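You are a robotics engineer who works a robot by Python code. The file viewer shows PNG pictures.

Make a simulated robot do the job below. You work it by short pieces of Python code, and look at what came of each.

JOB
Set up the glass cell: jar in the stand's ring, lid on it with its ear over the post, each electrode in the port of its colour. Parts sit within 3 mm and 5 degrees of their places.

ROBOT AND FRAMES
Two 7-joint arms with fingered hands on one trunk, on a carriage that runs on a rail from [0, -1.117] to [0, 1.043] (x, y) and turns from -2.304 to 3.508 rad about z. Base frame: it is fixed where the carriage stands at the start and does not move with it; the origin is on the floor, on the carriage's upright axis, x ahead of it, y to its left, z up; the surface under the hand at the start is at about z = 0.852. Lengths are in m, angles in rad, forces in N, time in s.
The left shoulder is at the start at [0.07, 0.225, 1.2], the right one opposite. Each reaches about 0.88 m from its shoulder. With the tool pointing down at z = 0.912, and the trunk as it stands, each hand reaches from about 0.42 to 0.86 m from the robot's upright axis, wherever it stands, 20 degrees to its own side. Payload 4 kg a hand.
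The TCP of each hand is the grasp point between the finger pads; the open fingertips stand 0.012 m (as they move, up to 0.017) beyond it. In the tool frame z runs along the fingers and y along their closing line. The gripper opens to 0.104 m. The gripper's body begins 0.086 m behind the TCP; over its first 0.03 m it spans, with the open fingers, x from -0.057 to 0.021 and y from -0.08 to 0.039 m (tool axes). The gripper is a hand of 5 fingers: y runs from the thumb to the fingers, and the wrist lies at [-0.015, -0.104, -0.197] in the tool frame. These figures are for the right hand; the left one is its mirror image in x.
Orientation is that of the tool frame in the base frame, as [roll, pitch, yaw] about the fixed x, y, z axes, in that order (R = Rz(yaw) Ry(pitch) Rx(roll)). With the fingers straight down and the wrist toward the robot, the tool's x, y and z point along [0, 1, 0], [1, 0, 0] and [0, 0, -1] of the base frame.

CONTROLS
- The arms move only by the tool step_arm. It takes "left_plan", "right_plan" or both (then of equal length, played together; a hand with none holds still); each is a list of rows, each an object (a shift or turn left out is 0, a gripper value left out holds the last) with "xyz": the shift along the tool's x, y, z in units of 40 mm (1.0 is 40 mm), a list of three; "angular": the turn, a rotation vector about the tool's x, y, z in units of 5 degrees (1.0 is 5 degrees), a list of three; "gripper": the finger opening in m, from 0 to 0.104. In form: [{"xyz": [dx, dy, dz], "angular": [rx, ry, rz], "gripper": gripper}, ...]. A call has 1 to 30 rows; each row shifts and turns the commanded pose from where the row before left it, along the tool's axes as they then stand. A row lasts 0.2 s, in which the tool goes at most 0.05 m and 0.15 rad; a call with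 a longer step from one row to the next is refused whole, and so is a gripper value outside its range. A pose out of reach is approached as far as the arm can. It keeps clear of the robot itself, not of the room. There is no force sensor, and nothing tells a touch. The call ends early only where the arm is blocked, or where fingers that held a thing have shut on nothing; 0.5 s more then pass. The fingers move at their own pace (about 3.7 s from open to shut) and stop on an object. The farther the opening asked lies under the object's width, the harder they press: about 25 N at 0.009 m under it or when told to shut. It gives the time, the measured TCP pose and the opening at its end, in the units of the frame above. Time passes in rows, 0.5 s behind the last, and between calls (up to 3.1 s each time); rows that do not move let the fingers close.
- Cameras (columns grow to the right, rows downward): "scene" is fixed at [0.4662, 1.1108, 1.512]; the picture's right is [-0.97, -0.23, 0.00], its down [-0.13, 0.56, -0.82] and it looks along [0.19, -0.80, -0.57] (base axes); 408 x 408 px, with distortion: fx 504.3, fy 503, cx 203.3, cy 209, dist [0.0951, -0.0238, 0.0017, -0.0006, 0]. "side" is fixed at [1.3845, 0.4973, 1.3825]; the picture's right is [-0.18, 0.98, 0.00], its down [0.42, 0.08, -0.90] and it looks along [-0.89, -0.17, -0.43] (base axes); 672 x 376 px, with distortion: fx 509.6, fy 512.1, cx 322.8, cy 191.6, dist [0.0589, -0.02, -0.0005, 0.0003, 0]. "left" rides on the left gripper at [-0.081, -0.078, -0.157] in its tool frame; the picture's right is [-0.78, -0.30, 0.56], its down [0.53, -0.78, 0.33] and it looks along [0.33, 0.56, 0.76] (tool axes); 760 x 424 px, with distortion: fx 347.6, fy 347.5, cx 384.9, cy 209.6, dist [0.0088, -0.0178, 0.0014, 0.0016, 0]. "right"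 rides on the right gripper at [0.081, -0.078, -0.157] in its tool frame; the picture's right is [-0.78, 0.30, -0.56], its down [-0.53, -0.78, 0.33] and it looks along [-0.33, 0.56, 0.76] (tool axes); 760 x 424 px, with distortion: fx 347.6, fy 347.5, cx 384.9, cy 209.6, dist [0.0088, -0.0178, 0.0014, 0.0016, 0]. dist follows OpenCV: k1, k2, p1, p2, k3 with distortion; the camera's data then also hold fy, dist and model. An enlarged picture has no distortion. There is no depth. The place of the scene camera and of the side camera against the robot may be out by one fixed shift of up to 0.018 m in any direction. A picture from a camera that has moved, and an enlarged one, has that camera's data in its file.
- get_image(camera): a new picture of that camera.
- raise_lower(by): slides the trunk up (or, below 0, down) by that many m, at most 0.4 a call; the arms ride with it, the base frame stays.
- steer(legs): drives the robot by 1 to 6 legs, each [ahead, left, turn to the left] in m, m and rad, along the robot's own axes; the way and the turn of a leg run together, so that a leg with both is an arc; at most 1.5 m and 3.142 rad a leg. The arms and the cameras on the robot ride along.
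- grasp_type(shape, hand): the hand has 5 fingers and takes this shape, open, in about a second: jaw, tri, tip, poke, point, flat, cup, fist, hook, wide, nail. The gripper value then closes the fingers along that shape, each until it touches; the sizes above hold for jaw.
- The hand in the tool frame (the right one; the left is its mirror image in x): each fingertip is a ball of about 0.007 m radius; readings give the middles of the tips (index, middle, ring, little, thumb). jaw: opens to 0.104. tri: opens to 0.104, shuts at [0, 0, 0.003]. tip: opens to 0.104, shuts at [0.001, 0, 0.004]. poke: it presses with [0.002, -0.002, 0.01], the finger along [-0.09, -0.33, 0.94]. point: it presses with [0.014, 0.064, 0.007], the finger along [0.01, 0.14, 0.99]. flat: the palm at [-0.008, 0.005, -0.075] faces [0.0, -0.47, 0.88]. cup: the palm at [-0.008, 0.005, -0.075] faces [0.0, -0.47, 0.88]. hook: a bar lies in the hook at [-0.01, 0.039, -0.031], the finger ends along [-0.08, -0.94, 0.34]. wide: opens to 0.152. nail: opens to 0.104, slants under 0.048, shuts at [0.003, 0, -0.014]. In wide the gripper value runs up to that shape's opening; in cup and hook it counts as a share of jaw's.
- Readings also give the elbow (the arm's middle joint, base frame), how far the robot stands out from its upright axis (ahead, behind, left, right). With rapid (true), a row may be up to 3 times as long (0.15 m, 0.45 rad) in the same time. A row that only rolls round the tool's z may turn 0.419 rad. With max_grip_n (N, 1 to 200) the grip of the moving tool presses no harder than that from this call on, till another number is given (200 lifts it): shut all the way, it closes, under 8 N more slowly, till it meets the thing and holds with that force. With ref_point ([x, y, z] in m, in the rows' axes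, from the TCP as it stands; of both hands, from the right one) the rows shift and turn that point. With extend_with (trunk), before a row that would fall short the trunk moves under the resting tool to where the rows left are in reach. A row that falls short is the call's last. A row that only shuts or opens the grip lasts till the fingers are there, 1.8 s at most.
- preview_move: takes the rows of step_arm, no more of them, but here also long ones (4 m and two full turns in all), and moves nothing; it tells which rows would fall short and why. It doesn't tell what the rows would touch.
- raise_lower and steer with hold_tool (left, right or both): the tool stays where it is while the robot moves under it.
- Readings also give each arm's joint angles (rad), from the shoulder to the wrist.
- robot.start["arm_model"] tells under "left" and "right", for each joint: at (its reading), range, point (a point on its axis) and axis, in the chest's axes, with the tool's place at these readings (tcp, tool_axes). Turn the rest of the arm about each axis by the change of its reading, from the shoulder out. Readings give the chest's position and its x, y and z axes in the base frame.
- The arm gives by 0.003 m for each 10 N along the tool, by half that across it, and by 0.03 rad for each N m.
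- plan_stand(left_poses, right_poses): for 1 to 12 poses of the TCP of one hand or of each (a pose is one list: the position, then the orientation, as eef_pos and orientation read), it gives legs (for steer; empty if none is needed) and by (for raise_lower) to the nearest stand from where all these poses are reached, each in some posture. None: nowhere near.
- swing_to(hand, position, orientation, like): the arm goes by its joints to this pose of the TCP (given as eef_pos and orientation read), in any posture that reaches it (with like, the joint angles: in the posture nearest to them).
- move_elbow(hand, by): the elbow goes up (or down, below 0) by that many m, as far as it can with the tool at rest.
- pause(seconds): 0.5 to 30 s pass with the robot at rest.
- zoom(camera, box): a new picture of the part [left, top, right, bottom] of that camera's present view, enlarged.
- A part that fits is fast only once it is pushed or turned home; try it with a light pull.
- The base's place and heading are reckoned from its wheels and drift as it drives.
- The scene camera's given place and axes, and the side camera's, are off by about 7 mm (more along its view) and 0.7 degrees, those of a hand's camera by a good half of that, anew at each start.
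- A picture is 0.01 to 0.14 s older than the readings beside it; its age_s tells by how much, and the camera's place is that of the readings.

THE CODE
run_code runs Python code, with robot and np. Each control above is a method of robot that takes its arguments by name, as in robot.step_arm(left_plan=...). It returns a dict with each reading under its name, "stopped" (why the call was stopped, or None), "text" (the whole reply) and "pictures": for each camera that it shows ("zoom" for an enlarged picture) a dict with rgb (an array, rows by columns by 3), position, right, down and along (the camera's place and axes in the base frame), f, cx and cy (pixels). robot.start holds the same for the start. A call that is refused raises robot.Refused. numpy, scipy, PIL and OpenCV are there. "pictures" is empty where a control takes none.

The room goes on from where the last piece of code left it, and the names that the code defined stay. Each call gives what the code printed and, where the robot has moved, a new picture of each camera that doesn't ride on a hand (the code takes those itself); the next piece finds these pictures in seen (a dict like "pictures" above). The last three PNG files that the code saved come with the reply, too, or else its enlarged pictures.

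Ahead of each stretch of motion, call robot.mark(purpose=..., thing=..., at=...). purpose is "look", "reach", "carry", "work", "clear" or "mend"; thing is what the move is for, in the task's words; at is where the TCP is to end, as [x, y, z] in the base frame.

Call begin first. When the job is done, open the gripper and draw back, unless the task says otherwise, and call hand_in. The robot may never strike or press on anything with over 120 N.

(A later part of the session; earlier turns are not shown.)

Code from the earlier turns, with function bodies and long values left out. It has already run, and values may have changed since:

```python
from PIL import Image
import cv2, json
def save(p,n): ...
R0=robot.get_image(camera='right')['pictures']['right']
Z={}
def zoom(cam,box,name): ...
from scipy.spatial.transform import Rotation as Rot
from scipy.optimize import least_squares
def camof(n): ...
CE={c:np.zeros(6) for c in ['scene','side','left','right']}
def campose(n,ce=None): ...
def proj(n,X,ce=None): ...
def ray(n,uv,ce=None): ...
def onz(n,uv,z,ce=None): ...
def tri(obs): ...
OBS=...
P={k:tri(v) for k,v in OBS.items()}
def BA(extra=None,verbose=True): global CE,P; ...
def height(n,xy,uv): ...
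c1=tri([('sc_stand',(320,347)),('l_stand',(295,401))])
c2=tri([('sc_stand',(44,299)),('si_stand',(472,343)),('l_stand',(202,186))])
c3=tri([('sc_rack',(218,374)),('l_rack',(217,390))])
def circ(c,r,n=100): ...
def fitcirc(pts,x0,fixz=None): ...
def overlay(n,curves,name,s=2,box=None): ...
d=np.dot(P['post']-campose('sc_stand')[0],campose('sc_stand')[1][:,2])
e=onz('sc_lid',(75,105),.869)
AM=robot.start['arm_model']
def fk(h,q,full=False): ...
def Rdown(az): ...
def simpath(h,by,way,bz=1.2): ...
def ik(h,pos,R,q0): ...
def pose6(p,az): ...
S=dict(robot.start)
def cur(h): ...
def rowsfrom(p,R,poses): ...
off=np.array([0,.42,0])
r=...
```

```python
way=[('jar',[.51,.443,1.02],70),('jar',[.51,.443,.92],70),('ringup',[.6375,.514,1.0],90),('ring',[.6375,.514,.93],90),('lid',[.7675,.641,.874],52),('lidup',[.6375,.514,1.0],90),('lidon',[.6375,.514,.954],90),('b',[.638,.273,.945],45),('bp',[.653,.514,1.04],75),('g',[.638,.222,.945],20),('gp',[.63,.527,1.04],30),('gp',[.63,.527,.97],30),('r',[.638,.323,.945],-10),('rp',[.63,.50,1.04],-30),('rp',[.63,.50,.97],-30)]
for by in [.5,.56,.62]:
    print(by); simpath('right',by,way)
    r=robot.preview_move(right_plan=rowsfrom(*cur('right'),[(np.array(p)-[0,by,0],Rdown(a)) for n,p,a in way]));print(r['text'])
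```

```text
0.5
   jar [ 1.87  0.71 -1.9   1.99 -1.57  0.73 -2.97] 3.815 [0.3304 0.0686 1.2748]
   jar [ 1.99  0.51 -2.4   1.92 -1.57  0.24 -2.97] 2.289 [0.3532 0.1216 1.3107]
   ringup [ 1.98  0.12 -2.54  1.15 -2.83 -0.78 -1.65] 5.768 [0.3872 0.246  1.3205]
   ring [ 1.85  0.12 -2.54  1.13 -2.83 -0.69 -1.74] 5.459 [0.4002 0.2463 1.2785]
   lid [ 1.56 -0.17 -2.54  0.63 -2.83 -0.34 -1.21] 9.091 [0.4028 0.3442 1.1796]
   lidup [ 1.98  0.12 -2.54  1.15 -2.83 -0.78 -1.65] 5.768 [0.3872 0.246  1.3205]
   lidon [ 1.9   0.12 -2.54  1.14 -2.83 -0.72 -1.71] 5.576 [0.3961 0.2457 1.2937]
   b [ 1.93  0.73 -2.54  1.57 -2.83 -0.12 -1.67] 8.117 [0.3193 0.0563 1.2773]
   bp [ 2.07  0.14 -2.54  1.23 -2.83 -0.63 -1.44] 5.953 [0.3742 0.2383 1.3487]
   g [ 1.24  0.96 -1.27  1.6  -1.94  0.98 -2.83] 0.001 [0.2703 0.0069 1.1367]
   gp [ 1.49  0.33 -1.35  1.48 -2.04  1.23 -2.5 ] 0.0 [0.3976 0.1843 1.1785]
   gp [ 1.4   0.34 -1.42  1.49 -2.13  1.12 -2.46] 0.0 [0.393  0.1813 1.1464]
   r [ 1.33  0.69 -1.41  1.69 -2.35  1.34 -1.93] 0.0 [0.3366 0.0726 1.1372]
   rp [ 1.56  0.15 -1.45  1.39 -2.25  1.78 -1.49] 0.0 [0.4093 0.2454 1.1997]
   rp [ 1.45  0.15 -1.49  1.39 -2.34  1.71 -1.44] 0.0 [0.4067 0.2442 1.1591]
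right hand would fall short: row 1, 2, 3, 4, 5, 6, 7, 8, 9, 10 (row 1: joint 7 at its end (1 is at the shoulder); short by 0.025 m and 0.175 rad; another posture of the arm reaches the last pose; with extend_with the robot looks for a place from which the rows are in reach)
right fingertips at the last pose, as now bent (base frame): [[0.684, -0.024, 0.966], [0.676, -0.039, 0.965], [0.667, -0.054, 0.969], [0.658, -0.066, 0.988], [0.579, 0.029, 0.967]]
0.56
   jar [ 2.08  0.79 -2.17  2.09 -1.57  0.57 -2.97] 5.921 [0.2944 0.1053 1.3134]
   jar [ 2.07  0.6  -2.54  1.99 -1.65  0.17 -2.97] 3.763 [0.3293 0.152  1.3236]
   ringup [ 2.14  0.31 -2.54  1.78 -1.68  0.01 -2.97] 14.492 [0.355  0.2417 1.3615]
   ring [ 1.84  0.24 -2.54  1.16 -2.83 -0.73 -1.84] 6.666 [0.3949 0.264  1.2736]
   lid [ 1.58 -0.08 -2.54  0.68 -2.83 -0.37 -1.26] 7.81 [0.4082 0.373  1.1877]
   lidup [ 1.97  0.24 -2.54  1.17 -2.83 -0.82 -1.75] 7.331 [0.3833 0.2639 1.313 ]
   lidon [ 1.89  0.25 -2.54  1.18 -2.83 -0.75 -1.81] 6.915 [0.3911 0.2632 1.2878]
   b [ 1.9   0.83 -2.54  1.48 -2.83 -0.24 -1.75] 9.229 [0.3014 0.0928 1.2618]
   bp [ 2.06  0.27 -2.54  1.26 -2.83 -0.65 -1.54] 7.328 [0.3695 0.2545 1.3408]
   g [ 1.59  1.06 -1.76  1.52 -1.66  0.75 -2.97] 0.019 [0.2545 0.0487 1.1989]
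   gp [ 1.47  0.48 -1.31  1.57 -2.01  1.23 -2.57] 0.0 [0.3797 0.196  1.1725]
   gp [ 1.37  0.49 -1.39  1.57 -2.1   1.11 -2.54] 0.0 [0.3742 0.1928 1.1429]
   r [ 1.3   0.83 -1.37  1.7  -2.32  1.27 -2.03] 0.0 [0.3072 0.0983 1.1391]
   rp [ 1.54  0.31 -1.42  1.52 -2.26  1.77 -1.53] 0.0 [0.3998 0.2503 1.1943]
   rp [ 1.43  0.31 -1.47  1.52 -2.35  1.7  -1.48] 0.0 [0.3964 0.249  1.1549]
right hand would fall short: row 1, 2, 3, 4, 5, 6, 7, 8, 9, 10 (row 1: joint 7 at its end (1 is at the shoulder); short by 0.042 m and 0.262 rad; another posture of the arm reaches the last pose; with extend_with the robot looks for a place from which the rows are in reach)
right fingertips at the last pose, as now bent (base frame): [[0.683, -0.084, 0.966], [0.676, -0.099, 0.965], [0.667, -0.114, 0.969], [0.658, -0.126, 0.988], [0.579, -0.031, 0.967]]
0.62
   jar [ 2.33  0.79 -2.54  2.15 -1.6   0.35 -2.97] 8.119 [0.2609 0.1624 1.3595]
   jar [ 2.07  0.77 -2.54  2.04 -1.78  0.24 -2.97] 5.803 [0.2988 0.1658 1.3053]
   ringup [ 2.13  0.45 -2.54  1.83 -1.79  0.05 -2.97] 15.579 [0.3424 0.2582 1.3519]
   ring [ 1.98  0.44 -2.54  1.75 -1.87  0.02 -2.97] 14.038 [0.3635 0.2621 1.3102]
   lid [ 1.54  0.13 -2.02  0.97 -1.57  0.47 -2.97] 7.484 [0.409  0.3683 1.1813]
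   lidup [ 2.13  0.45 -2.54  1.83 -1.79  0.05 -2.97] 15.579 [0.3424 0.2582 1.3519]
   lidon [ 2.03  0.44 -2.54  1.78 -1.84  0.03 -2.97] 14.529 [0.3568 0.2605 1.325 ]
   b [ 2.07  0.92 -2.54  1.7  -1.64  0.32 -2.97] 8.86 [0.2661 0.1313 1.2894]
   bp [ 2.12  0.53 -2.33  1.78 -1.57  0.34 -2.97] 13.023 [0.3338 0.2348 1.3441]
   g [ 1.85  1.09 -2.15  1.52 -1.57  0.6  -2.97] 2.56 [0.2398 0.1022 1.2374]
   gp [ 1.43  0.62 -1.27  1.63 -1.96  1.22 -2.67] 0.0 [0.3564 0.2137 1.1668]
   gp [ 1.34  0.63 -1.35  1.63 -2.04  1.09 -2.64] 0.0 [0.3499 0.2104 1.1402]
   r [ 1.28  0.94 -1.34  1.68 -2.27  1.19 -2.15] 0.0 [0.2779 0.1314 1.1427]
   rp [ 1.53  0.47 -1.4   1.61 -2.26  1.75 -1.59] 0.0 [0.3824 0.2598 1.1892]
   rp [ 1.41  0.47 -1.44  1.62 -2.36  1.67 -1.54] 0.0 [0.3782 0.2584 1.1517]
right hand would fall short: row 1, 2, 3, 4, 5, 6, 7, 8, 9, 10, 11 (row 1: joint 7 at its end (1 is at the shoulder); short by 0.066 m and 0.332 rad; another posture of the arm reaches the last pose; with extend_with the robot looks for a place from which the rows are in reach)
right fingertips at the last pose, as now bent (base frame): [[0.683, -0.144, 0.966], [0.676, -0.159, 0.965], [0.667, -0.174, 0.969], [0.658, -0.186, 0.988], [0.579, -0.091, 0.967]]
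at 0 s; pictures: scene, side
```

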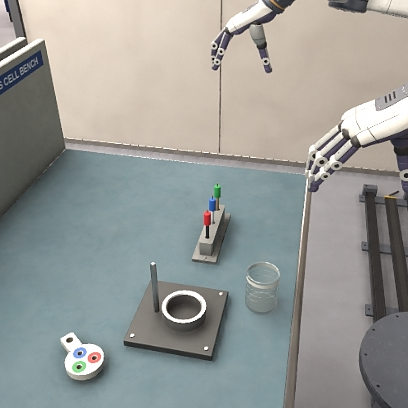

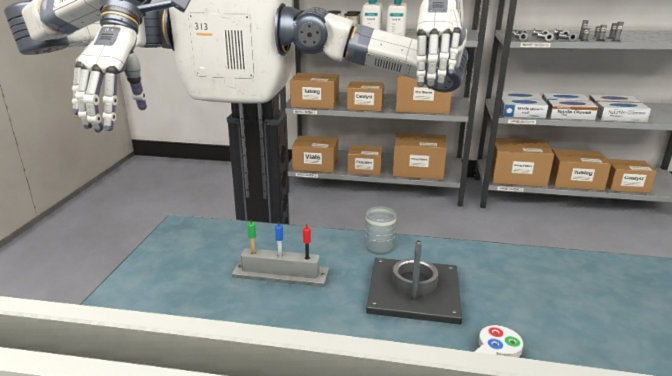

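```python
def ik2(h,pos,R,q0):
    rg=np.array(AM[h]['range'])
    def f(q):
        p,Rq=fk(h,q);m=np.minimum(q-rg[:,0],rg[:,1]-q)
        return np.concatenate([(p-pos)*300,Rot.from_matrix(R.T@Rq).as_rotvec()*100,(q-q0)*.1,np.maximum(0,.4-m)])
    s=least_squares(f,q0,bounds=(rg[:,0],rg[:,1]));q=s.x;return q,np.linalg.norm(s.fun[:6]),np.minimum(q-rg[:,0],rg[:,1]-q).min()
qL=np.array([1.1,.3,-1.0,1.3,.4,-1.6,1.3]);qR=np.array([1.4,.4,-1.4,1.5,-2.2,1.4,-2.0])
wl=[('lid',[.7675,.641,.874],17),('lidup',[.6375,.514,1.0],55),('lidon',[.6375,.514,.954],55)]
wr=[('jar',[.51,.443,1.0],-10),('jar',[.51,.443,.92],-10),('ringup',[.6375,.514,.98],-50),('ring',[.6375,.514,.93],-50),('b',[.638,.273,.945],-20),('bp',[.653,.514,1.04],-45),('g',[.638,.222,.945],0),('gp',[.63,.527,1.04],30),('rp',[.63,.50,1.04],-30)]
for by,bz in [(.45,1.2),(.45,1.27),(.5,1.24),(.5,1.28)]:
    print(by,bz)
    for h,w,q0 in [('left',wl,qL),('right',wr,qR)]:
        for n,p,a in w:
            q,e,m=ik2(h,np.array(p)-[0,by,bz],Rdown(a),q0);print('  ',h,n,np.round(q,2),round(e,2),round(m,2))
    r=robot.preview_move(right_plan=rowsfrom(*cur('right'),[(np.array(p)-[0,by,bz-1.2],Rdown(a)) for n,p,a in wr]));print(r['text'].split('\n')[0])
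```

```text
0.45 1.2
   left lid [ 1.12  0.3  -1.01  0.92  0.5  -1.17  0.87] 0.0 0.7
   left lidup [ 1.8   0.14 -1.93  1.3   1.32 -1.64  2.09] 0.0 0.37
   left lidon [ 1.68  0.14 -1.89  1.29  1.2  -1.64  2.12] 0.0 0.37
   right jar [ 1.66  0.35 -1.67  1.96 -2.15  1.62 -1.35] 0.0 0.39
   right jar [ 1.43  0.35 -1.67  1.93 -2.38  1.61 -1.36] 0.0 0.39
   right ringup [ 1.66 -0.2  -1.82  0.94 -1.93  1.67 -1.15] 0.0 0.2
   right ring [ 1.53 -0.2  -1.77  0.91 -2.08  1.66 -1.14] 0.0 0.2
   right b [ 1.34  0.65 -1.43  1.67 -2.38  1.46 -1.76] 0.0 0.48
   right bp [ 1.76 -0.19 -1.79  0.9  -1.89  1.67 -1.3 ] 0.0 0.21
   right g [ 1.32  0.85 -1.4   1.69 -2.24  1.16 -2.2 ] 0.0 0.62
   right gp [ 1.5   0.19 -1.35  1.38 -2.08  1.24 -2.46] 0.0 0.54
   right rp [ 1.74 -0.   -1.71  1.24 -2.    1.62 -1.39] 0.0 0.39
every row is in reach
0.45 1.27
   left lid [ 1.06  0.24 -1.04  0.76  0.47 -1.01  0.88] 0.0 0.64
   left lidup [ 1.61  0.15 -1.86  1.28  1.14 -1.64  2.12] 0.0 0.37
   left lidon [ 1.48  0.14 -1.8   1.23  1.   -1.64  2.12] 0.0 0.37
   right jar [ 1.46  0.35 -1.68  1.94 -2.35  1.62 -1.35] 0.0 0.39
   right jar [ 1.38  0.32 -1.84  1.85 -2.48  1.48 -1.26] 0.0 0.39
   right ringup [ 1.47 -0.2  -1.74  0.88 -2.15  1.66 -1.15] 0.0 0.2
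   right ring [ 1.32 -0.23 -1.64  0.8  -2.34  1.64 -1.18] 0.0 0.17
   right b [ 1.27  0.63 -1.53  1.61 -2.46  1.33 -1.68] 0.0 0.4
   right bp [ 1.59 -0.18 -1.73  0.9  -2.08  1.65 -1.27] 0.0 0.22
   right g [ 1.23  0.82 -1.46  1.63 -2.35  1.03 -2.14] 0.0 0.51
   right gp [ 1.4   0.2  -1.43  1.39 -2.16  1.14 -2.43] 0.0 0.58
   right rp [ 1.56  0.   -1.66  1.24 -2.18  1.62 -1.36] 0.0 0.39
every row is in reach
0.5 1.24
   left lid [ 1.11  0.17 -1.05  0.79  0.44 -1.1   0.94] 0.0 0.57
   left lidup [ 1.69 -0.   -1.91  1.16  1.26 -1.64  2.12] 0.0 0.36
   left lidon [ 1.56  0.   -1.86  1.13  1.13 -1.64  2.13] 0.0 0.36
   right jar [ 1.5   0.51 -1.63  2.05 -2.31  1.61 -1.42] 0.0 0.39
   right jar [ 1.38  0.49 -1.75  1.98 -2.47  1.51 -1.35] 0.0 0.39
   right ringup [ 1.61 -0.05 -1.85  1.11 -1.99  1.64 -1.09] 0.0 0.36
   right ring [ 1.46 -0.05 -1.78  1.06 -2.15  1.63 -1.09] 0.0 0.35
   right b [ 1.27  0.75 -1.44  1.66 -2.42  1.33 -1.8 ] 0.0 0.44
   right bp [ 1.71 -0.03 -1.81  1.1  -1.94  1.63 -1.23] 0.0 0.37
   right g [ 1.26  0.93 -1.43  1.65 -2.24  1.01 -2.27] 0.0 0.62
   right gp [ 1.43  0.33 -1.38  1.49 -2.1   1.18 -2.48] 0.0 0.52
   right rp [ 1.64  0.15 -1.68  1.39 -2.12  1.62 -1.37] 0.0 0.39
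every row is in reach
0.5 1.28
   left lid [ 1.08  0.12 -1.06  0.67  0.42 -1.    0.94] 0.0 0.53
   left lidup [ 1.58  0.   -1.86  1.13  1.15 -1.64  2.13] 0.0 0.36
   left lidon [ 1.44 -0.   -1.79  1.08  0.99 -1.64  2.11] 0.0 0.36
   right jar [ 1.36  0.5  -1.61  2.02 -2.44  1.61 -1.44] 0.0 0.39
   right jar [ 1.45  0.43 -1.95  1.93 -2.49  1.38 -1.22] 0.0 0.38
   right ringup [ 1.49 -0.05 -1.79  1.07 -2.11  1.63 -1.09] 0.0 0.35
   right ring [ 1.33 -0.06 -1.69  1.   -2.3   1.63 -1.13] 0.0 0.34
   right b [ 1.24  0.74 -1.52  1.62 -2.46  1.25 -1.74] 0.0 0.4
   right bp [ 1.6  -0.03 -1.77  1.09 -2.05  1.63 -1.21] 0.0 0.38
   right g [ 1.21  0.91 -1.46  1.6  -2.3   0.94 -2.23] 0.0 0.56
   right gp [ 1.38  0.34 -1.42  1.48 -2.15  1.11 -2.46] 0.0 0.54
   right rp [ 1.53  0.15 -1.65  1.38 -2.23  1.62 -1.37] 0.0 0.39
every row is in reach
at 0 s; pictures: scene, side
```

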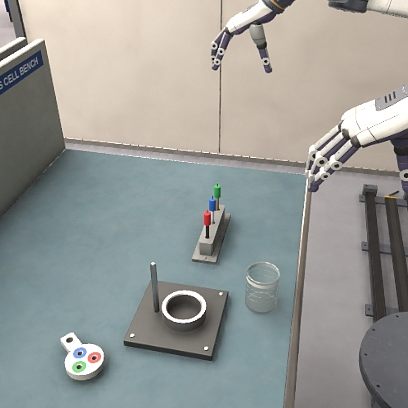

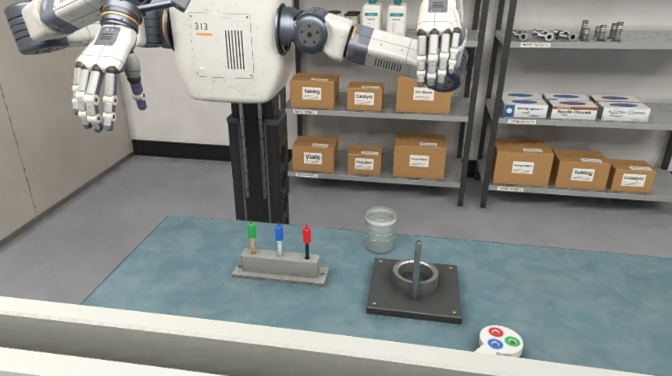

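```python
LOG=[]
def upd(r,show=True):
    S.update({k:v for k,v in r.items() if k not in('pictures',)});LOG.append({k:v for k,v in r.items() if k!='pictures'})
    if show: print(r['text'])
    return r
robot.mark(purpose='reach',thing='jar',at=[0.6245,0.481,1.136])
r=upd(robot.steer(legs=[[0,0.47,0]]))
def snap(cam,name):
    r=robot.get_image(camera=cam);p=r['pictures'][cam];Z[name]=p;save(p,name+'.png');return p
p=snap('right','r_1');p=snap('left','l_1')
```

```text
time: 3.5
left_eef_pos: [0.3846, 0.9816, 1.1682]
left_orientation: [-3.141, 0.0, 1.574]
left_gripper_width: 0.1039
left_shape: jaw
left_fingertips: [[-0.0063, 0.0579, 0.0027], [0.0113, 0.0583, 0.0037], [0.0278, 0.0599, 0.0001], [0.0431, 0.0571, -0.019], [-0.0002, -0.0588, 0.0026]]
left_joint angles: [-0.052, 1.295, 0.883, 1.965, 1.436, -1.803, 0.18]
left_elbow: [0.0766, 1.0293, 1.1202]
right_eef_pos: [0.6253, 0.4889, 1.1346]
right_orientation: [3.141, 0.002, 1.577]
right_gripper_width: 0.1039
right_shape: jaw
right_fingertips: [[0.0067, 0.0582, 0.0029], [-0.0103, 0.0589, 0.0043], [-0.0285, 0.0588, -0.0001], [-0.043, 0.0574, -0.0195], [-0.0004, -0.0595, 0.0029]]
right_joint angles: [1.662, 0.239, -1.295, 1.461, -2.121, 1.625, -2.011]
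right_elbow: [0.4014, 0.1916, 1.2367]
trunk travel left (down, up): [-0.695, 0.245]
robot x, y, heading: [-0.0012, 0.4735, 0.005]
stands out: [0.701, 0.228, 0.788, 1.814]
chest position: [0.0006, 0.4752, 1.2001]
chest axes: [[1.0, 0.0052, -0.0002], [-0.0052, 1.0, 0.0004], [0.0002, -0.0004, 1.0]]
at 3 s; pictures: scene, side, r_1.png, l_1.png
```

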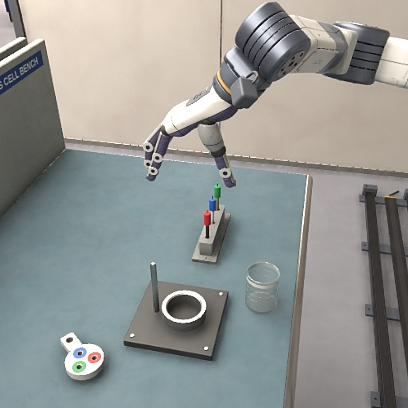

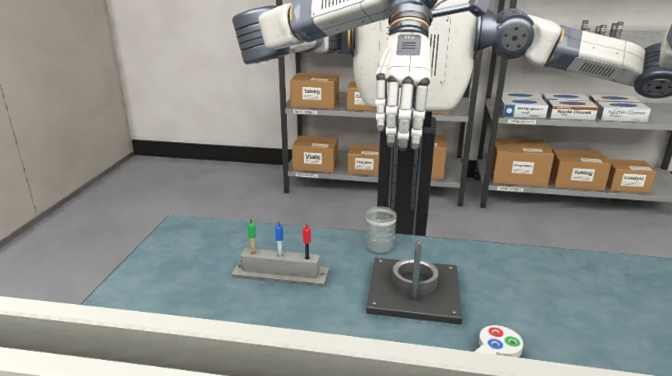

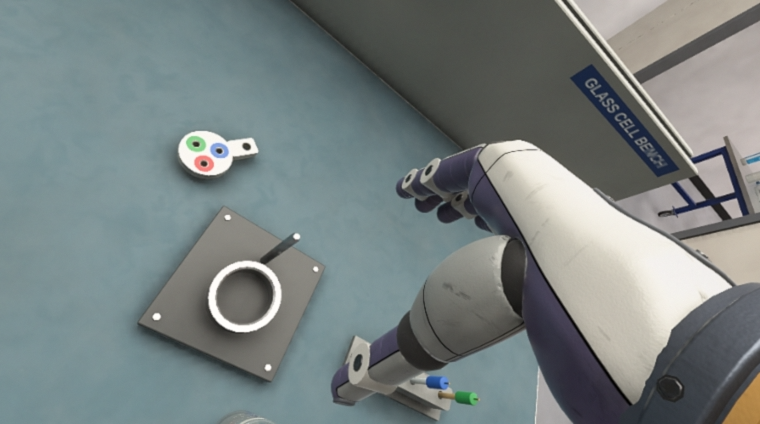

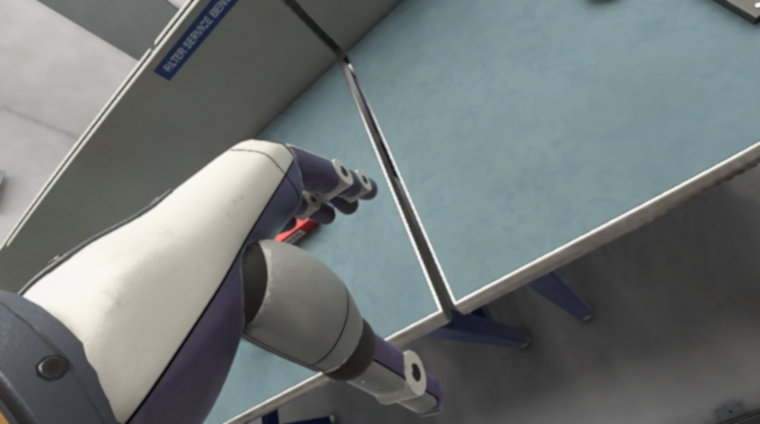

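```python
ST={}
_zoom=zoom
def zoom(cam,box,name):
    p=robot.zoom(camera=cam,box=[int(round(b)) for b in box])['pictures']['zoom']; Z[name]=p; save(p,name+'.png'); ST[name]=dict(S); return p
p=zoom('right',[130,200,335,390],'r_1stand')
p=zoom('right',[165,120,275,185],'r_1lid')
p=zoom('right',[310,150,510,420],'r_1hand')
for n,ks in [('r_1stand',['B1','B2','B3','B4','post']),('r_1lid',['pr','pb','pg','ear']),('r_1hand',['tb','tg'])]:
    for k in ks: print(n,k,proj(n,P[k]))
p,R=cur('right');c=Z['r_1stand'];print(R.T@(c['position']-p),R.T@c['right'],R.T@c['down'],R.T@c['along'])
p=np.array(robot.start['right_eef_pos']);R=Rot.from_euler('xyz',robot.start['right_orientation']).as_matrix();c=R0;print(R.T@(c['position']-p),R.T@c['right'],R.T@c['down'],R.T@c['along'])
```

```text
r_1stand B1 [[456.6958 364.5855]]
r_1stand B2 [[208.4546 254.2061]]
r_1stand B3 [[364.4763  34.909 ]]
r_1stand B4 [[560.9002 148.2232]]
r_1stand post [[516.1546  74.4718]]
r_1lid pr [[258.9662 271.0402]]
r_1lid pb [[357.3122 188.3306]]
r_1lid pg [[205.676  145.4021]]
r_1lid ear [[532.385  161.0813]]
r_1hand tb [[438.1085 357.8745]]
r_1hand tg [[484.6826 382.2653]]
[ 0.0809 -0.0786 -0.157 ] [-0.7781  0.2961 -0.5542] [-0.5332 -0.7775  0.3333] [-0.3321  0.5548  0.7628]
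[ 0.0809 -0.0775 -0.156 ] [-0.7764  0.2937 -0.5575] [-0.5333 -0.7776  0.333 ] [-0.3357  0.5559  0.7604]
at 3 s; pictures: r_1stand.png, r_1lid.png, r_1hand.png
```

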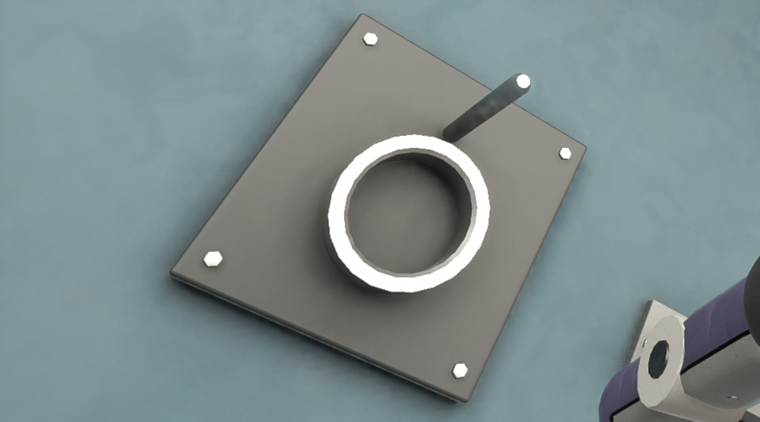

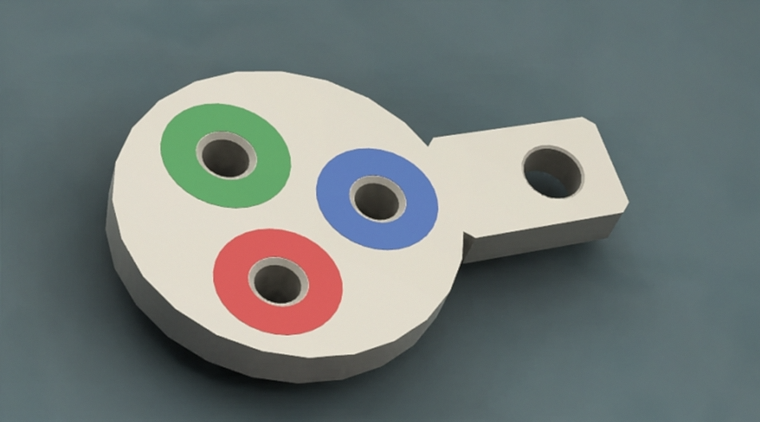

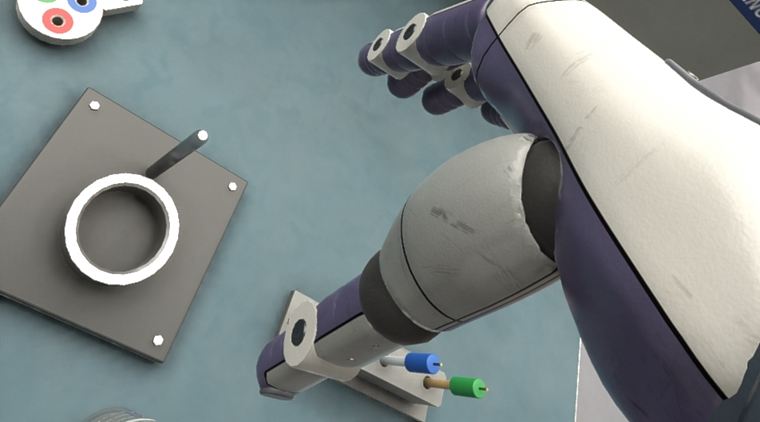

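```python
import re
def setof(n):
    c=camof(n)
    if c in('scene','side'): return None
    m=re.match(r'([lr])_(\d+)',n); return m.group(0) if m else n[0]+'_0'
CE['base']=np.zeros(6)
_RC={}
def campose(n,ce=None):
    ce=ce or CE;p=Z[n]
    if id(p) not in _RC:
        R=np.array([p['right'],p['down'],p['along']]).T;u,s,vt=np.linalg.svd(R);_RC[id(p)]=(u@vt,p)
    R=_RC[id(p)][0];e=ce[camof(n)];s=setof(n)
    if s in ce: e=e+ce[s]
    c=np.array(p['position'])+R@e[:3];R=R@cv2.Rodrigues(e[3:])[0]
    if s in('l_0','r_0'):
        b=ce['base'];Rb=cv2.Rodrigues(b[3:])[0];o=np.array([0,.47,1.2]);c=Rb@(c-o)+o+b[:3];R=Rb@R
    return c,R
SIG={}
def extra(ce,pp):
    r=[(pp[k][2]-pp['B1'][2])/.0002 for k in('B2','B3','B4')]
    r+=[(pp['B1'][2]-.0155-.852)/.001]
    r+=[(pp[k][2]-pp['hr'][2])/.0003 for k in('hb','hg')]
    return r
def BA(verbose=True,only=None):
    global CE,P
    names=list(OBS)
    for k in names:
        if k not in P: P[k]=tri(OBS[k])
        for n,uv in OBS[k]:
            if setof(n): CE.setdefault(setof(n),np.zeros(6))
    cams=list(CE);nc=6*len(cams)
    by={}
    for i,k in enumerate(names):
        for n,uv in OBS[k]: by.setdefault(n,([],[]));by[n][0].append(i);by[n][1].append(uv)
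    sg=np.concatenate([[.011]*3+[.009]*3 if c in('scene','side') else [.0028]*3+[.005]*3 if c in('left','right') else [.002,.004,.0003,.0003,.0003,.004] if c=='base' else [.0007]*3+[.002]*3 for c in cams])
    x0=np.concatenate([CE[c] for c in cams]+[P[k] for k in names])
    def un(x): return {c:x[6*i:6*i+6] for i,c in enumerate(cams)},{k:x[nc+3*i:nc+3+3*i] for i,k in enumerate(names)}
    def f(x):
        ce,pp=un(x);X=x[nc:].reshape(-1,3);r=[x[:nc]/sg]
        for n,(ii,uv) in by.items(): r.append(((proj(n,X[ii],ce)-uv)/.7).ravel())
        r.append(extra(ce,pp));return np.concatenate(r)
    s=least_squares(f,x0,x_scale=0.01,loss='soft_l1',f_scale=2.5)
    CE,pp=un(s.x);P.update(pp)
    sd=np.sqrt(np.diag(np.linalg.inv(s.jac.T@s.jac)))
    if verbose:
        for c in cams: print(c,CE[c])
        for i,k in enumerate(names):
            if only is None or k in only: print(k,P[k],sd[nc+3*i:nc+3+3*i],'maxres',np.round(max(np.abs(proj(n,P[k])[0]-uv).max() for n,uv in OBS[k]),1))
def add(n,**kw):
    for k,uv in kw.items(): OBS[k]=[o for o in OBS.get(k,[]) if o[0]!=n]+[(n,tuple(uv))]
def blob(n,uv,rad=14,thr=225):
    g=Z[n]['rgb'].min(2);u,v=int(uv[0]),int(uv[1]);u0,v0=max(0,u-rad),max(0,v-rad);w=(g[v0:v+rad+1,u0:u+rad+1]>thr)
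    yy,xx=np.nonzero(w);return (xx.mean()+u0,yy.mean()+v0)
def colring(n,col,near=None):
    im=Z[n]['rgb'].astype(float);i='rgb'.index(col);o=[j for j in range(3) if j!=i]
    sc=im[...,i]-im[...,o].mean(2) if col!='b' else im[...,2]-im[...,1]
    s=4;sc=cv2.resize(sc,None,fx=s,fy=s,interpolation=cv2.INTER_CUBIC)
    m=(sc>{'r':65,'g':35,'b':30}[col]).astype(np.uint8)
    cs,_=cv2.findContours(m,cv2.RETR_EXTERNAL,cv2.CHAIN_APPROX_NONE);cs=[c for c in cs if len(c)>100]
    c=max(cs,key=cv2.contourArea) if near is None else min(cs,key=lambda c:np.linalg.norm(c[:,0].mean(0)/s-near))
    e=cv2.fitEllipse(c);return ((e[0][0]+.5)/s-.5,(e[0][1]+.5)/s-.5)
for n in ['sc_lid','si_lid','r_1lid']:
    d={'p'+c:colring(n,c) for c in 'rgb'};print(n,d);add(n,**d)
add('r_1stand',**{k:blob('r_1stand',uv) for k,uv in dict(B1=(460,370),B2=(213,259),B3=(370,39),B4=(565,153),post=(523,81)).items()})
add('r_1lid',ear=(553.5,171.5));add('r_1hand',tb=(441,363),tg=(487,389))
BA()
r=upd(robot.grasp_type(shape='tri',hand='right'))
p=snap('right','r_1b')
```

```text
sc_lid {'pr': (268.385986328125, 208.28518676757812), 'pg': (180.77117919921875, 259.4625549316406), 'pb': (184.23521423339844, 180.7420654296875)}
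si_lid {'pr': (312.94049072265625, 127.031494140625), 'pg': (405.8973693847656, 179.3129425048828), 'pb': (309.7555236816406, 194.0636444091797)}
r_1lid {'pr': (277.3848571777344, 281.3257751464844), 'pg': (225.23841857910156, 155.18569946289062), 'pb': (376.6768798828125, 198.60121154785156)}
scene [ 0.0033 -0.0136 -0.0074 -0.0042  0.0068  0.0138]
side [-0.0056 -0.0004 -0.0089  0.0048 -0.0015  0.007 ]
left [ 0.0021 -0.0014  0.003  -0.0007 -0.0054  0.0009]
right [-0.001   0.0003 -0.0038 -0.0008 -0.0023 -0.0081]
base [-0.0005 -0.0008 -0.      0.     -0.     -0.0015]
l_0 [ 0.0001 -0.0001  0.0002 -0.0001 -0.0008  0.0001]
r_1 [-0.     -0.      0.      0.0002 -0.0004 -0.001 ]
r_0 [-0.      0.0001 -0.0002 -0.0003 -0.     -0.0001]
B1 [0.583  0.4488 0.8675] [0.0025 0.0026 0.001 ] maxres 0.5
B2 [0.5832 0.5754 0.8674] [0.0025 0.0025 0.001 ] maxres 0.4
B3 [0.7096 0.5754 0.8675] [0.0027 0.0025 0.001 ] maxres 0.6
B4 [0.7096 0.4487 0.8675] [0.0027 0.0027 0.001 ] maxres 0.6
post [0.6865 0.5121 0.9753] [0.0025 0.0025 0.001 ] maxres 0.3
pr [0.7519 0.6328 0.8709] [0.0028 0.0025 0.001 ] maxres 1.0
pb [0.7781 0.629  0.8709] [0.0028 0.0026 0.001 ] maxres 0.3
pg [0.7683 0.6536 0.8709] [0.0028 0.0025 0.001 ] maxres 0.5
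ear [0.8057 0.6073 0.8706] [0.0029 0.0026 0.0011] maxres 1.4
tr [0.6361 0.3214 0.9605] [0.0026 0.0028 0.001 ] maxres 0.2
tb [0.6361 0.2713 0.9602] [0.0027 0.0029 0.0011] maxres 0.6
tg [0.6362 0.2207 0.9602] [0.0027 0.0031 0.0011] maxres 0.6
hr [0.6364 0.3211 0.8919] [0.0027 0.0028 0.0011] maxres 0.6
hb [0.6363 0.2711 0.8919] [0.0027 0.003  0.0011] maxres 0.5
hg [0.6362 0.2207 0.8919] [0.0028 0.0031 0.0011] maxres 0.6
rb1 [0.6364 0.3494 0.8615] [0.0027 0.0028 0.0011] maxres 0.5
rb2 [0.636  0.1923 0.8614] [0.0028 0.0032 0.0012] maxres 1.2
time: 4.4
left_eef_pos: [0.3857, 0.9827, 1.1674]
left_orientation: [-3.141, 0.0, 1.574]
left_gripper_width: 0.1039
left_shape: jaw
left_fingertips: [[-0.0063, 0.0579, 0.0027], [0.0113, 0.0583, 0.0037], [0.0278, 0.0599, 0.0001], [0.0431, 0.0571, -0.019], [-0.0002, -0.0588, 0.0026]]
left_joint angles: [-0.052, 1.295, 0.883, 1.965, 1.436, -1.803, 0.18]
left_elbow: [0.0766, 1.0293, 1.1202]
right_eef_pos: [0.6242, 0.49, 1.1354]
right_orientation: [3.141, 0.002, 1.577]
right_gripper_width: 0.1024
right_shape: tri
right_fingertips: [[0.0076, 0.0577, 0.0029], [-0.0089, 0.0592, 0.004], [-0.0248, -0.0079, -0.0508], [-0.036, -0.0095, -0.056], [-0.0004, -0.0595, 0.0029]]
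right_joint angles: [1.662, 0.239, -1.295, 1.461, -2.121, 1.625, -2.011]
right_elbow: [0.4014, 0.1916, 1.2367]
trunk travel left (down, up): [-0.695, 0.245]
robot x, y, heading: [-0.0012, 0.4736, 0.005]
stands out: [0.701, 0.228, 0.788, 1.814]
chest position: [0.0001, 0.4753, 1.2001]
chest axes: [[1.0, 0.0052, 0.0001], [-0.0052, 1.0, -0.0001], [-0.0001, 0.0001, 1.0]]
at 4 s; pictures: scene, side, r_1b.png
```

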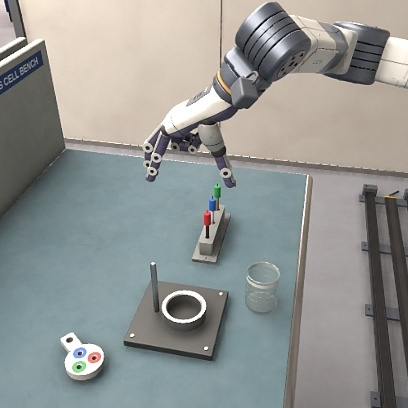

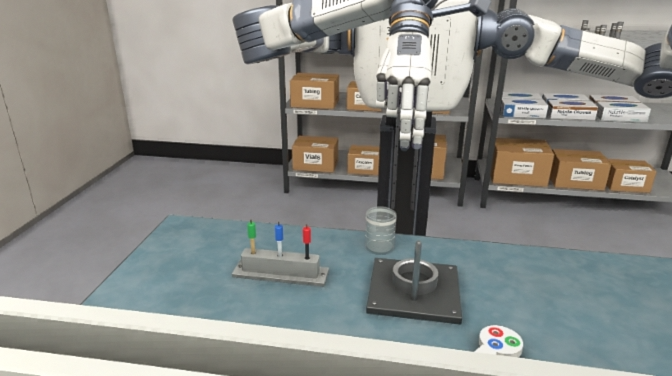

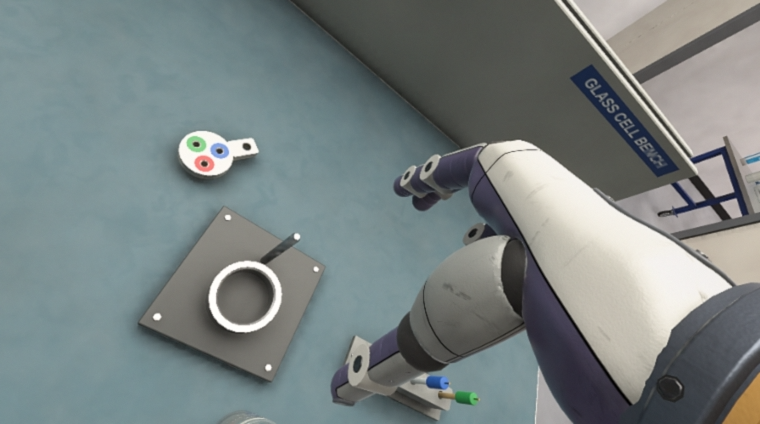

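```python
def tips(h,st=None):
    st=st or S;p=np.array(st[h+'_eef_pos']);R=Rot.from_euler('xyz',st[h+'_orientation']).as_matrix();return p+np.array(st[h+'_fingertips'])@R.T
def balls(n,X,r=.007):
    c,R=campose(n);out=[]
    for x in X:
        d=(x-c)/np.linalg.norm(x-c);a=np.cross(d,[0,0,1]);a/=np.linalg.norm(a);b=np.cross(d,a);t=np.linspace(0,2*np.pi,24)[:,None]
        out.append(x+r*(np.cos(t)*a+np.sin(t)*b))
    return out
zoom('scene',[135,95,245,205],'sc_h1');zoom('side',[365,95,445,155],'si_h1');zoom('right',[380,150,460,220],'r_1f')
for n in['sc_h1','si_h1','r_1f']: overlay(n,balls(n,tips('right')),n+'.png',2)
```

```text
at 4 s; pictures: sc_h1.png, si_h1.png, r_1f.png
```

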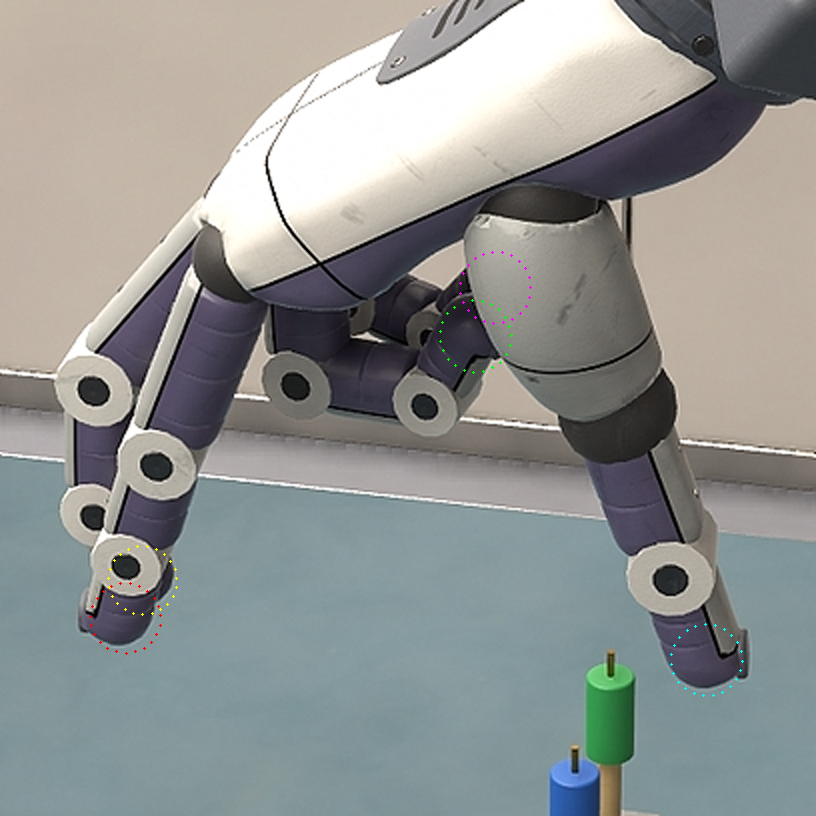

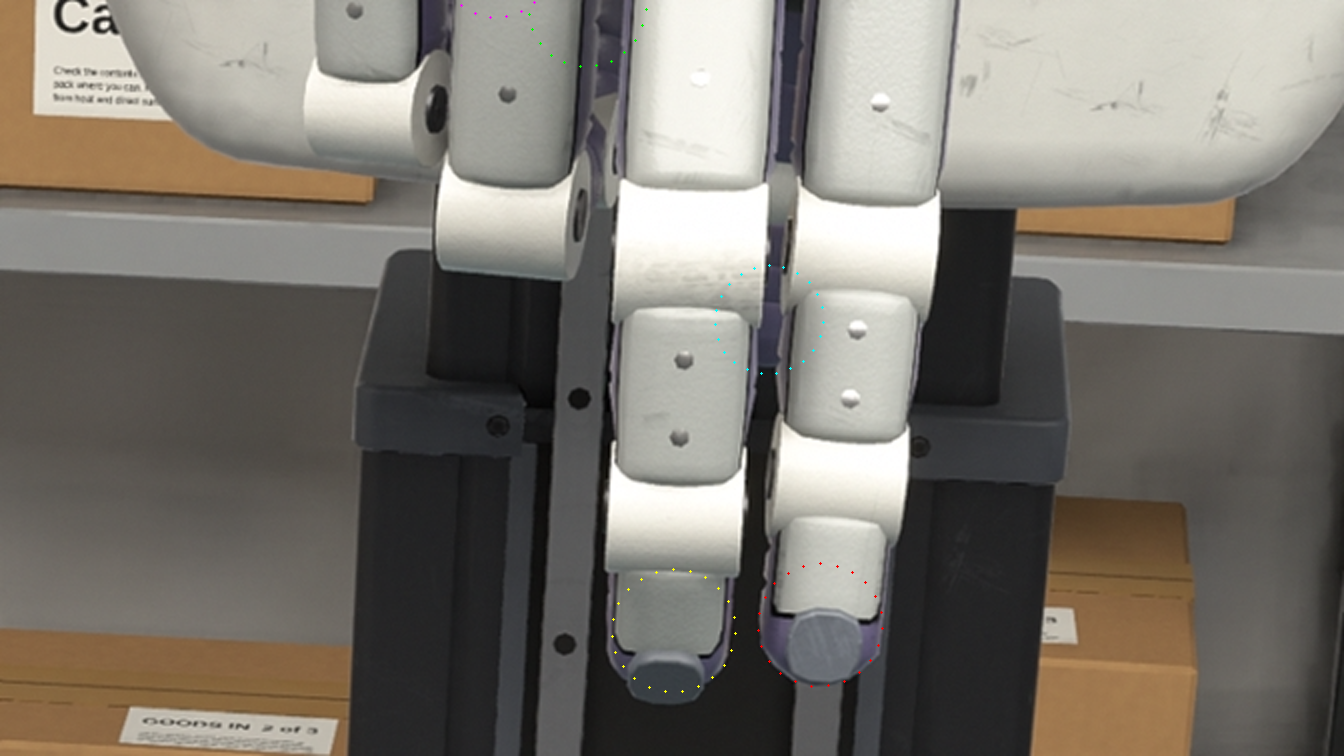

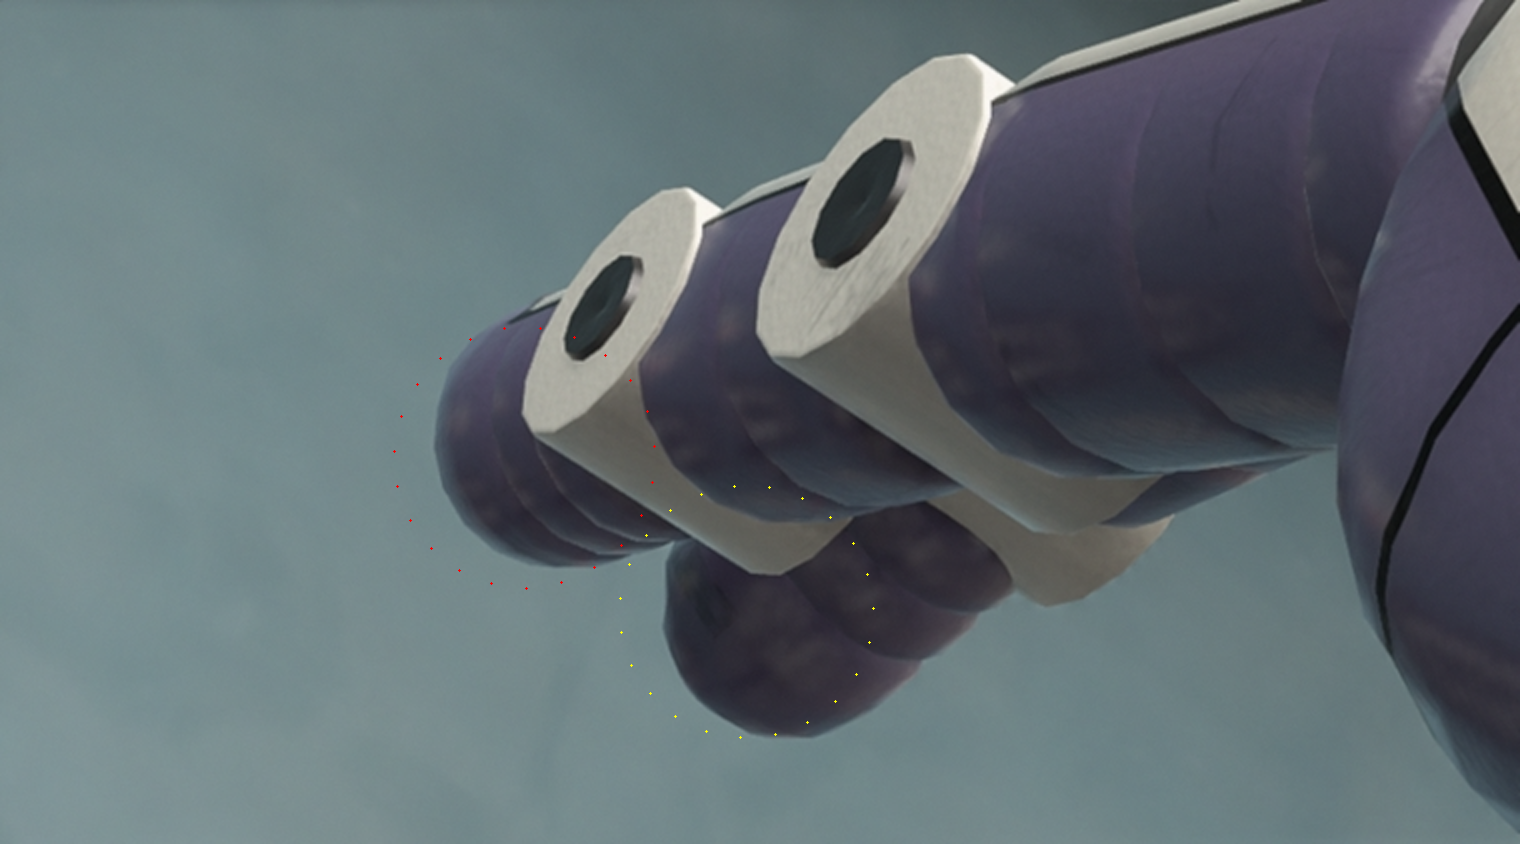

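```python
PRI={}
_extra=extra
def extra(ce,pp):
    r=list(_extra(ce,pp))
    for k,(x,s) in PRI.items(): r+=list((pp[k]-x)/s)
    return r
T=tips('right')+(np.array(LOG[0]['right_eef_pos'])-S['right_eef_pos'])/2
for k,i in [('T1i',0),('T1m',1),('T1t',4)]: PRI[k]=(T[i],.001);P[k]=T[i].copy()
add('sc_h1',T1i=(59.3,304.8),T1t=(352.3,325.8));add('si_h1',T1i=(410.3,312.3),T1m=(334.8,315.8));add('r_1f',T1i=(282,220),T1m=(395,306))
BA()
def fitall():
    global RING,JAR
    RING,e=fitcirc({'sc_stand':[(162,196),(301,194),(232,144),(232,246)],'si_stand':[(272,205),(404,208),(320,171),(320,241)],'l_stand':[(280,215),(423,182),(368,128),(334,273)],'r_1stand':[(328,216),(490,209),(412,134),(405,292)]},[.64,.51,.89,.04]);print('ring',RING,e)
    JAR,e=fitcirc({'sc_jar':[(113,132),(309,140),(210,67),(210,199)],'si_stand':[(193,38),(283,43),(238,19),(238,62)],'l_jar':[(221,195),(360,63),(490,180),(350,304)]},[.53,.42,.92,.03]);print('jar',JAR,e)
fitall()
zoom('side',[345,200,415,260],'si_jar')
for n in['sc_jar','si_jar']: overlay(n,[circ(JAR[:3],.029),circ([JAR[0],JAR[1],.852],.029)],n+'.png')
overlay('r_1stand',[circ(RING[:3],RING[3]),circ(RING[:3],.0315),circ([RING[0],RING[1],.864],.030)],'o.png',3,[300,100,540,320])
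```

```text
scene [ 0.0036 -0.0122 -0.0044 -0.0039  0.0068  0.0124]
side [-0.0076 -0.0017 -0.006   0.0027  0.0014  0.0057]
left [ 0.0027 -0.0016  0.004  -0.0018 -0.0048  0.0012]
right [-0.003   0.0004 -0.0029 -0.0013 -0.0013 -0.0096]
base [-0.0001 -0.0004 -0.      0.      0.     -0.0008]
l_0 [ 0.0002 -0.0001  0.0002 -0.0003 -0.0007  0.0002]
r_1 [-0.0002  0.      0.0001  0.0001  0.0003 -0.0015]
r_0 [-0.      0.     -0.0003 -0.0003 -0.0005  0.0002]
B1 [0.5826 0.4493 0.8671] [0.0009 0.0009 0.0008] maxres 0.4
B2 [0.5827 0.5756 0.8671] [0.0009 0.0009 0.0008] maxres 0.4
B3 [0.7086 0.5756 0.8671] [0.001  0.0009 0.0008] maxres 0.7
B4 [0.7087 0.4493 0.8671] [0.001  0.0009 0.0008] maxres 0.9
post [0.6857 0.5125 0.9747] [0.0008 0.0008 0.0007] maxres 0.8
pr [0.7507 0.6328 0.8706] [0.001  0.001  0.0009] maxres 1.0
pb [0.7768 0.6291 0.8705] [0.0011 0.001  0.0009] maxres 0.2
pg [0.767  0.6536 0.8706] [0.0011 0.001  0.0009] maxres 0.5
ear [0.8043 0.6075 0.8703] [0.0011 0.001  0.0009] maxres 1.3
tr [0.6357 0.3222 0.9599] [0.0009 0.001  0.0007] maxres 0.2
tb [0.6358 0.2722 0.9596] [0.001  0.001  0.0008] maxres 0.7
tg [0.6359 0.2219 0.9596] [0.0011 0.0011 0.0008] maxres 0.6
hr [0.636  0.322  0.8915] [0.001  0.001  0.0009] maxres 0.6
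hb [0.6359 0.272  0.8914] [0.0011 0.0011 0.0009] maxres 0.6
hg [0.6358 0.2218 0.8914] [0.0012 0.0012 0.0009] maxres 0.5
rb1 [0.6358 0.3502 0.8611] [0.001  0.001  0.0009] maxres 0.4
rb2 [0.6357 0.1935 0.861 ] [0.0013 0.0013 0.0011] maxres 1.4
T1i [0.6827 0.4978 1.1325] [0.0006 0.0007 0.0006] maxres 0.5
T1t [0.5651 0.4885 1.1323] [0.0007 0.0009 0.0007] maxres 0.0
T1m [0.6838 0.4806 1.1311] [0.0006 0.0007 0.0006] maxres 0.9
ring [0.6358 0.5124 0.8871 0.0382] 0.0005875868927882957
jar [0.5097 0.4416 0.9261 0.0297] 0.001024795987559203
at 4 s; pictures: sc_jar.png, si_jar.png, o.png
```

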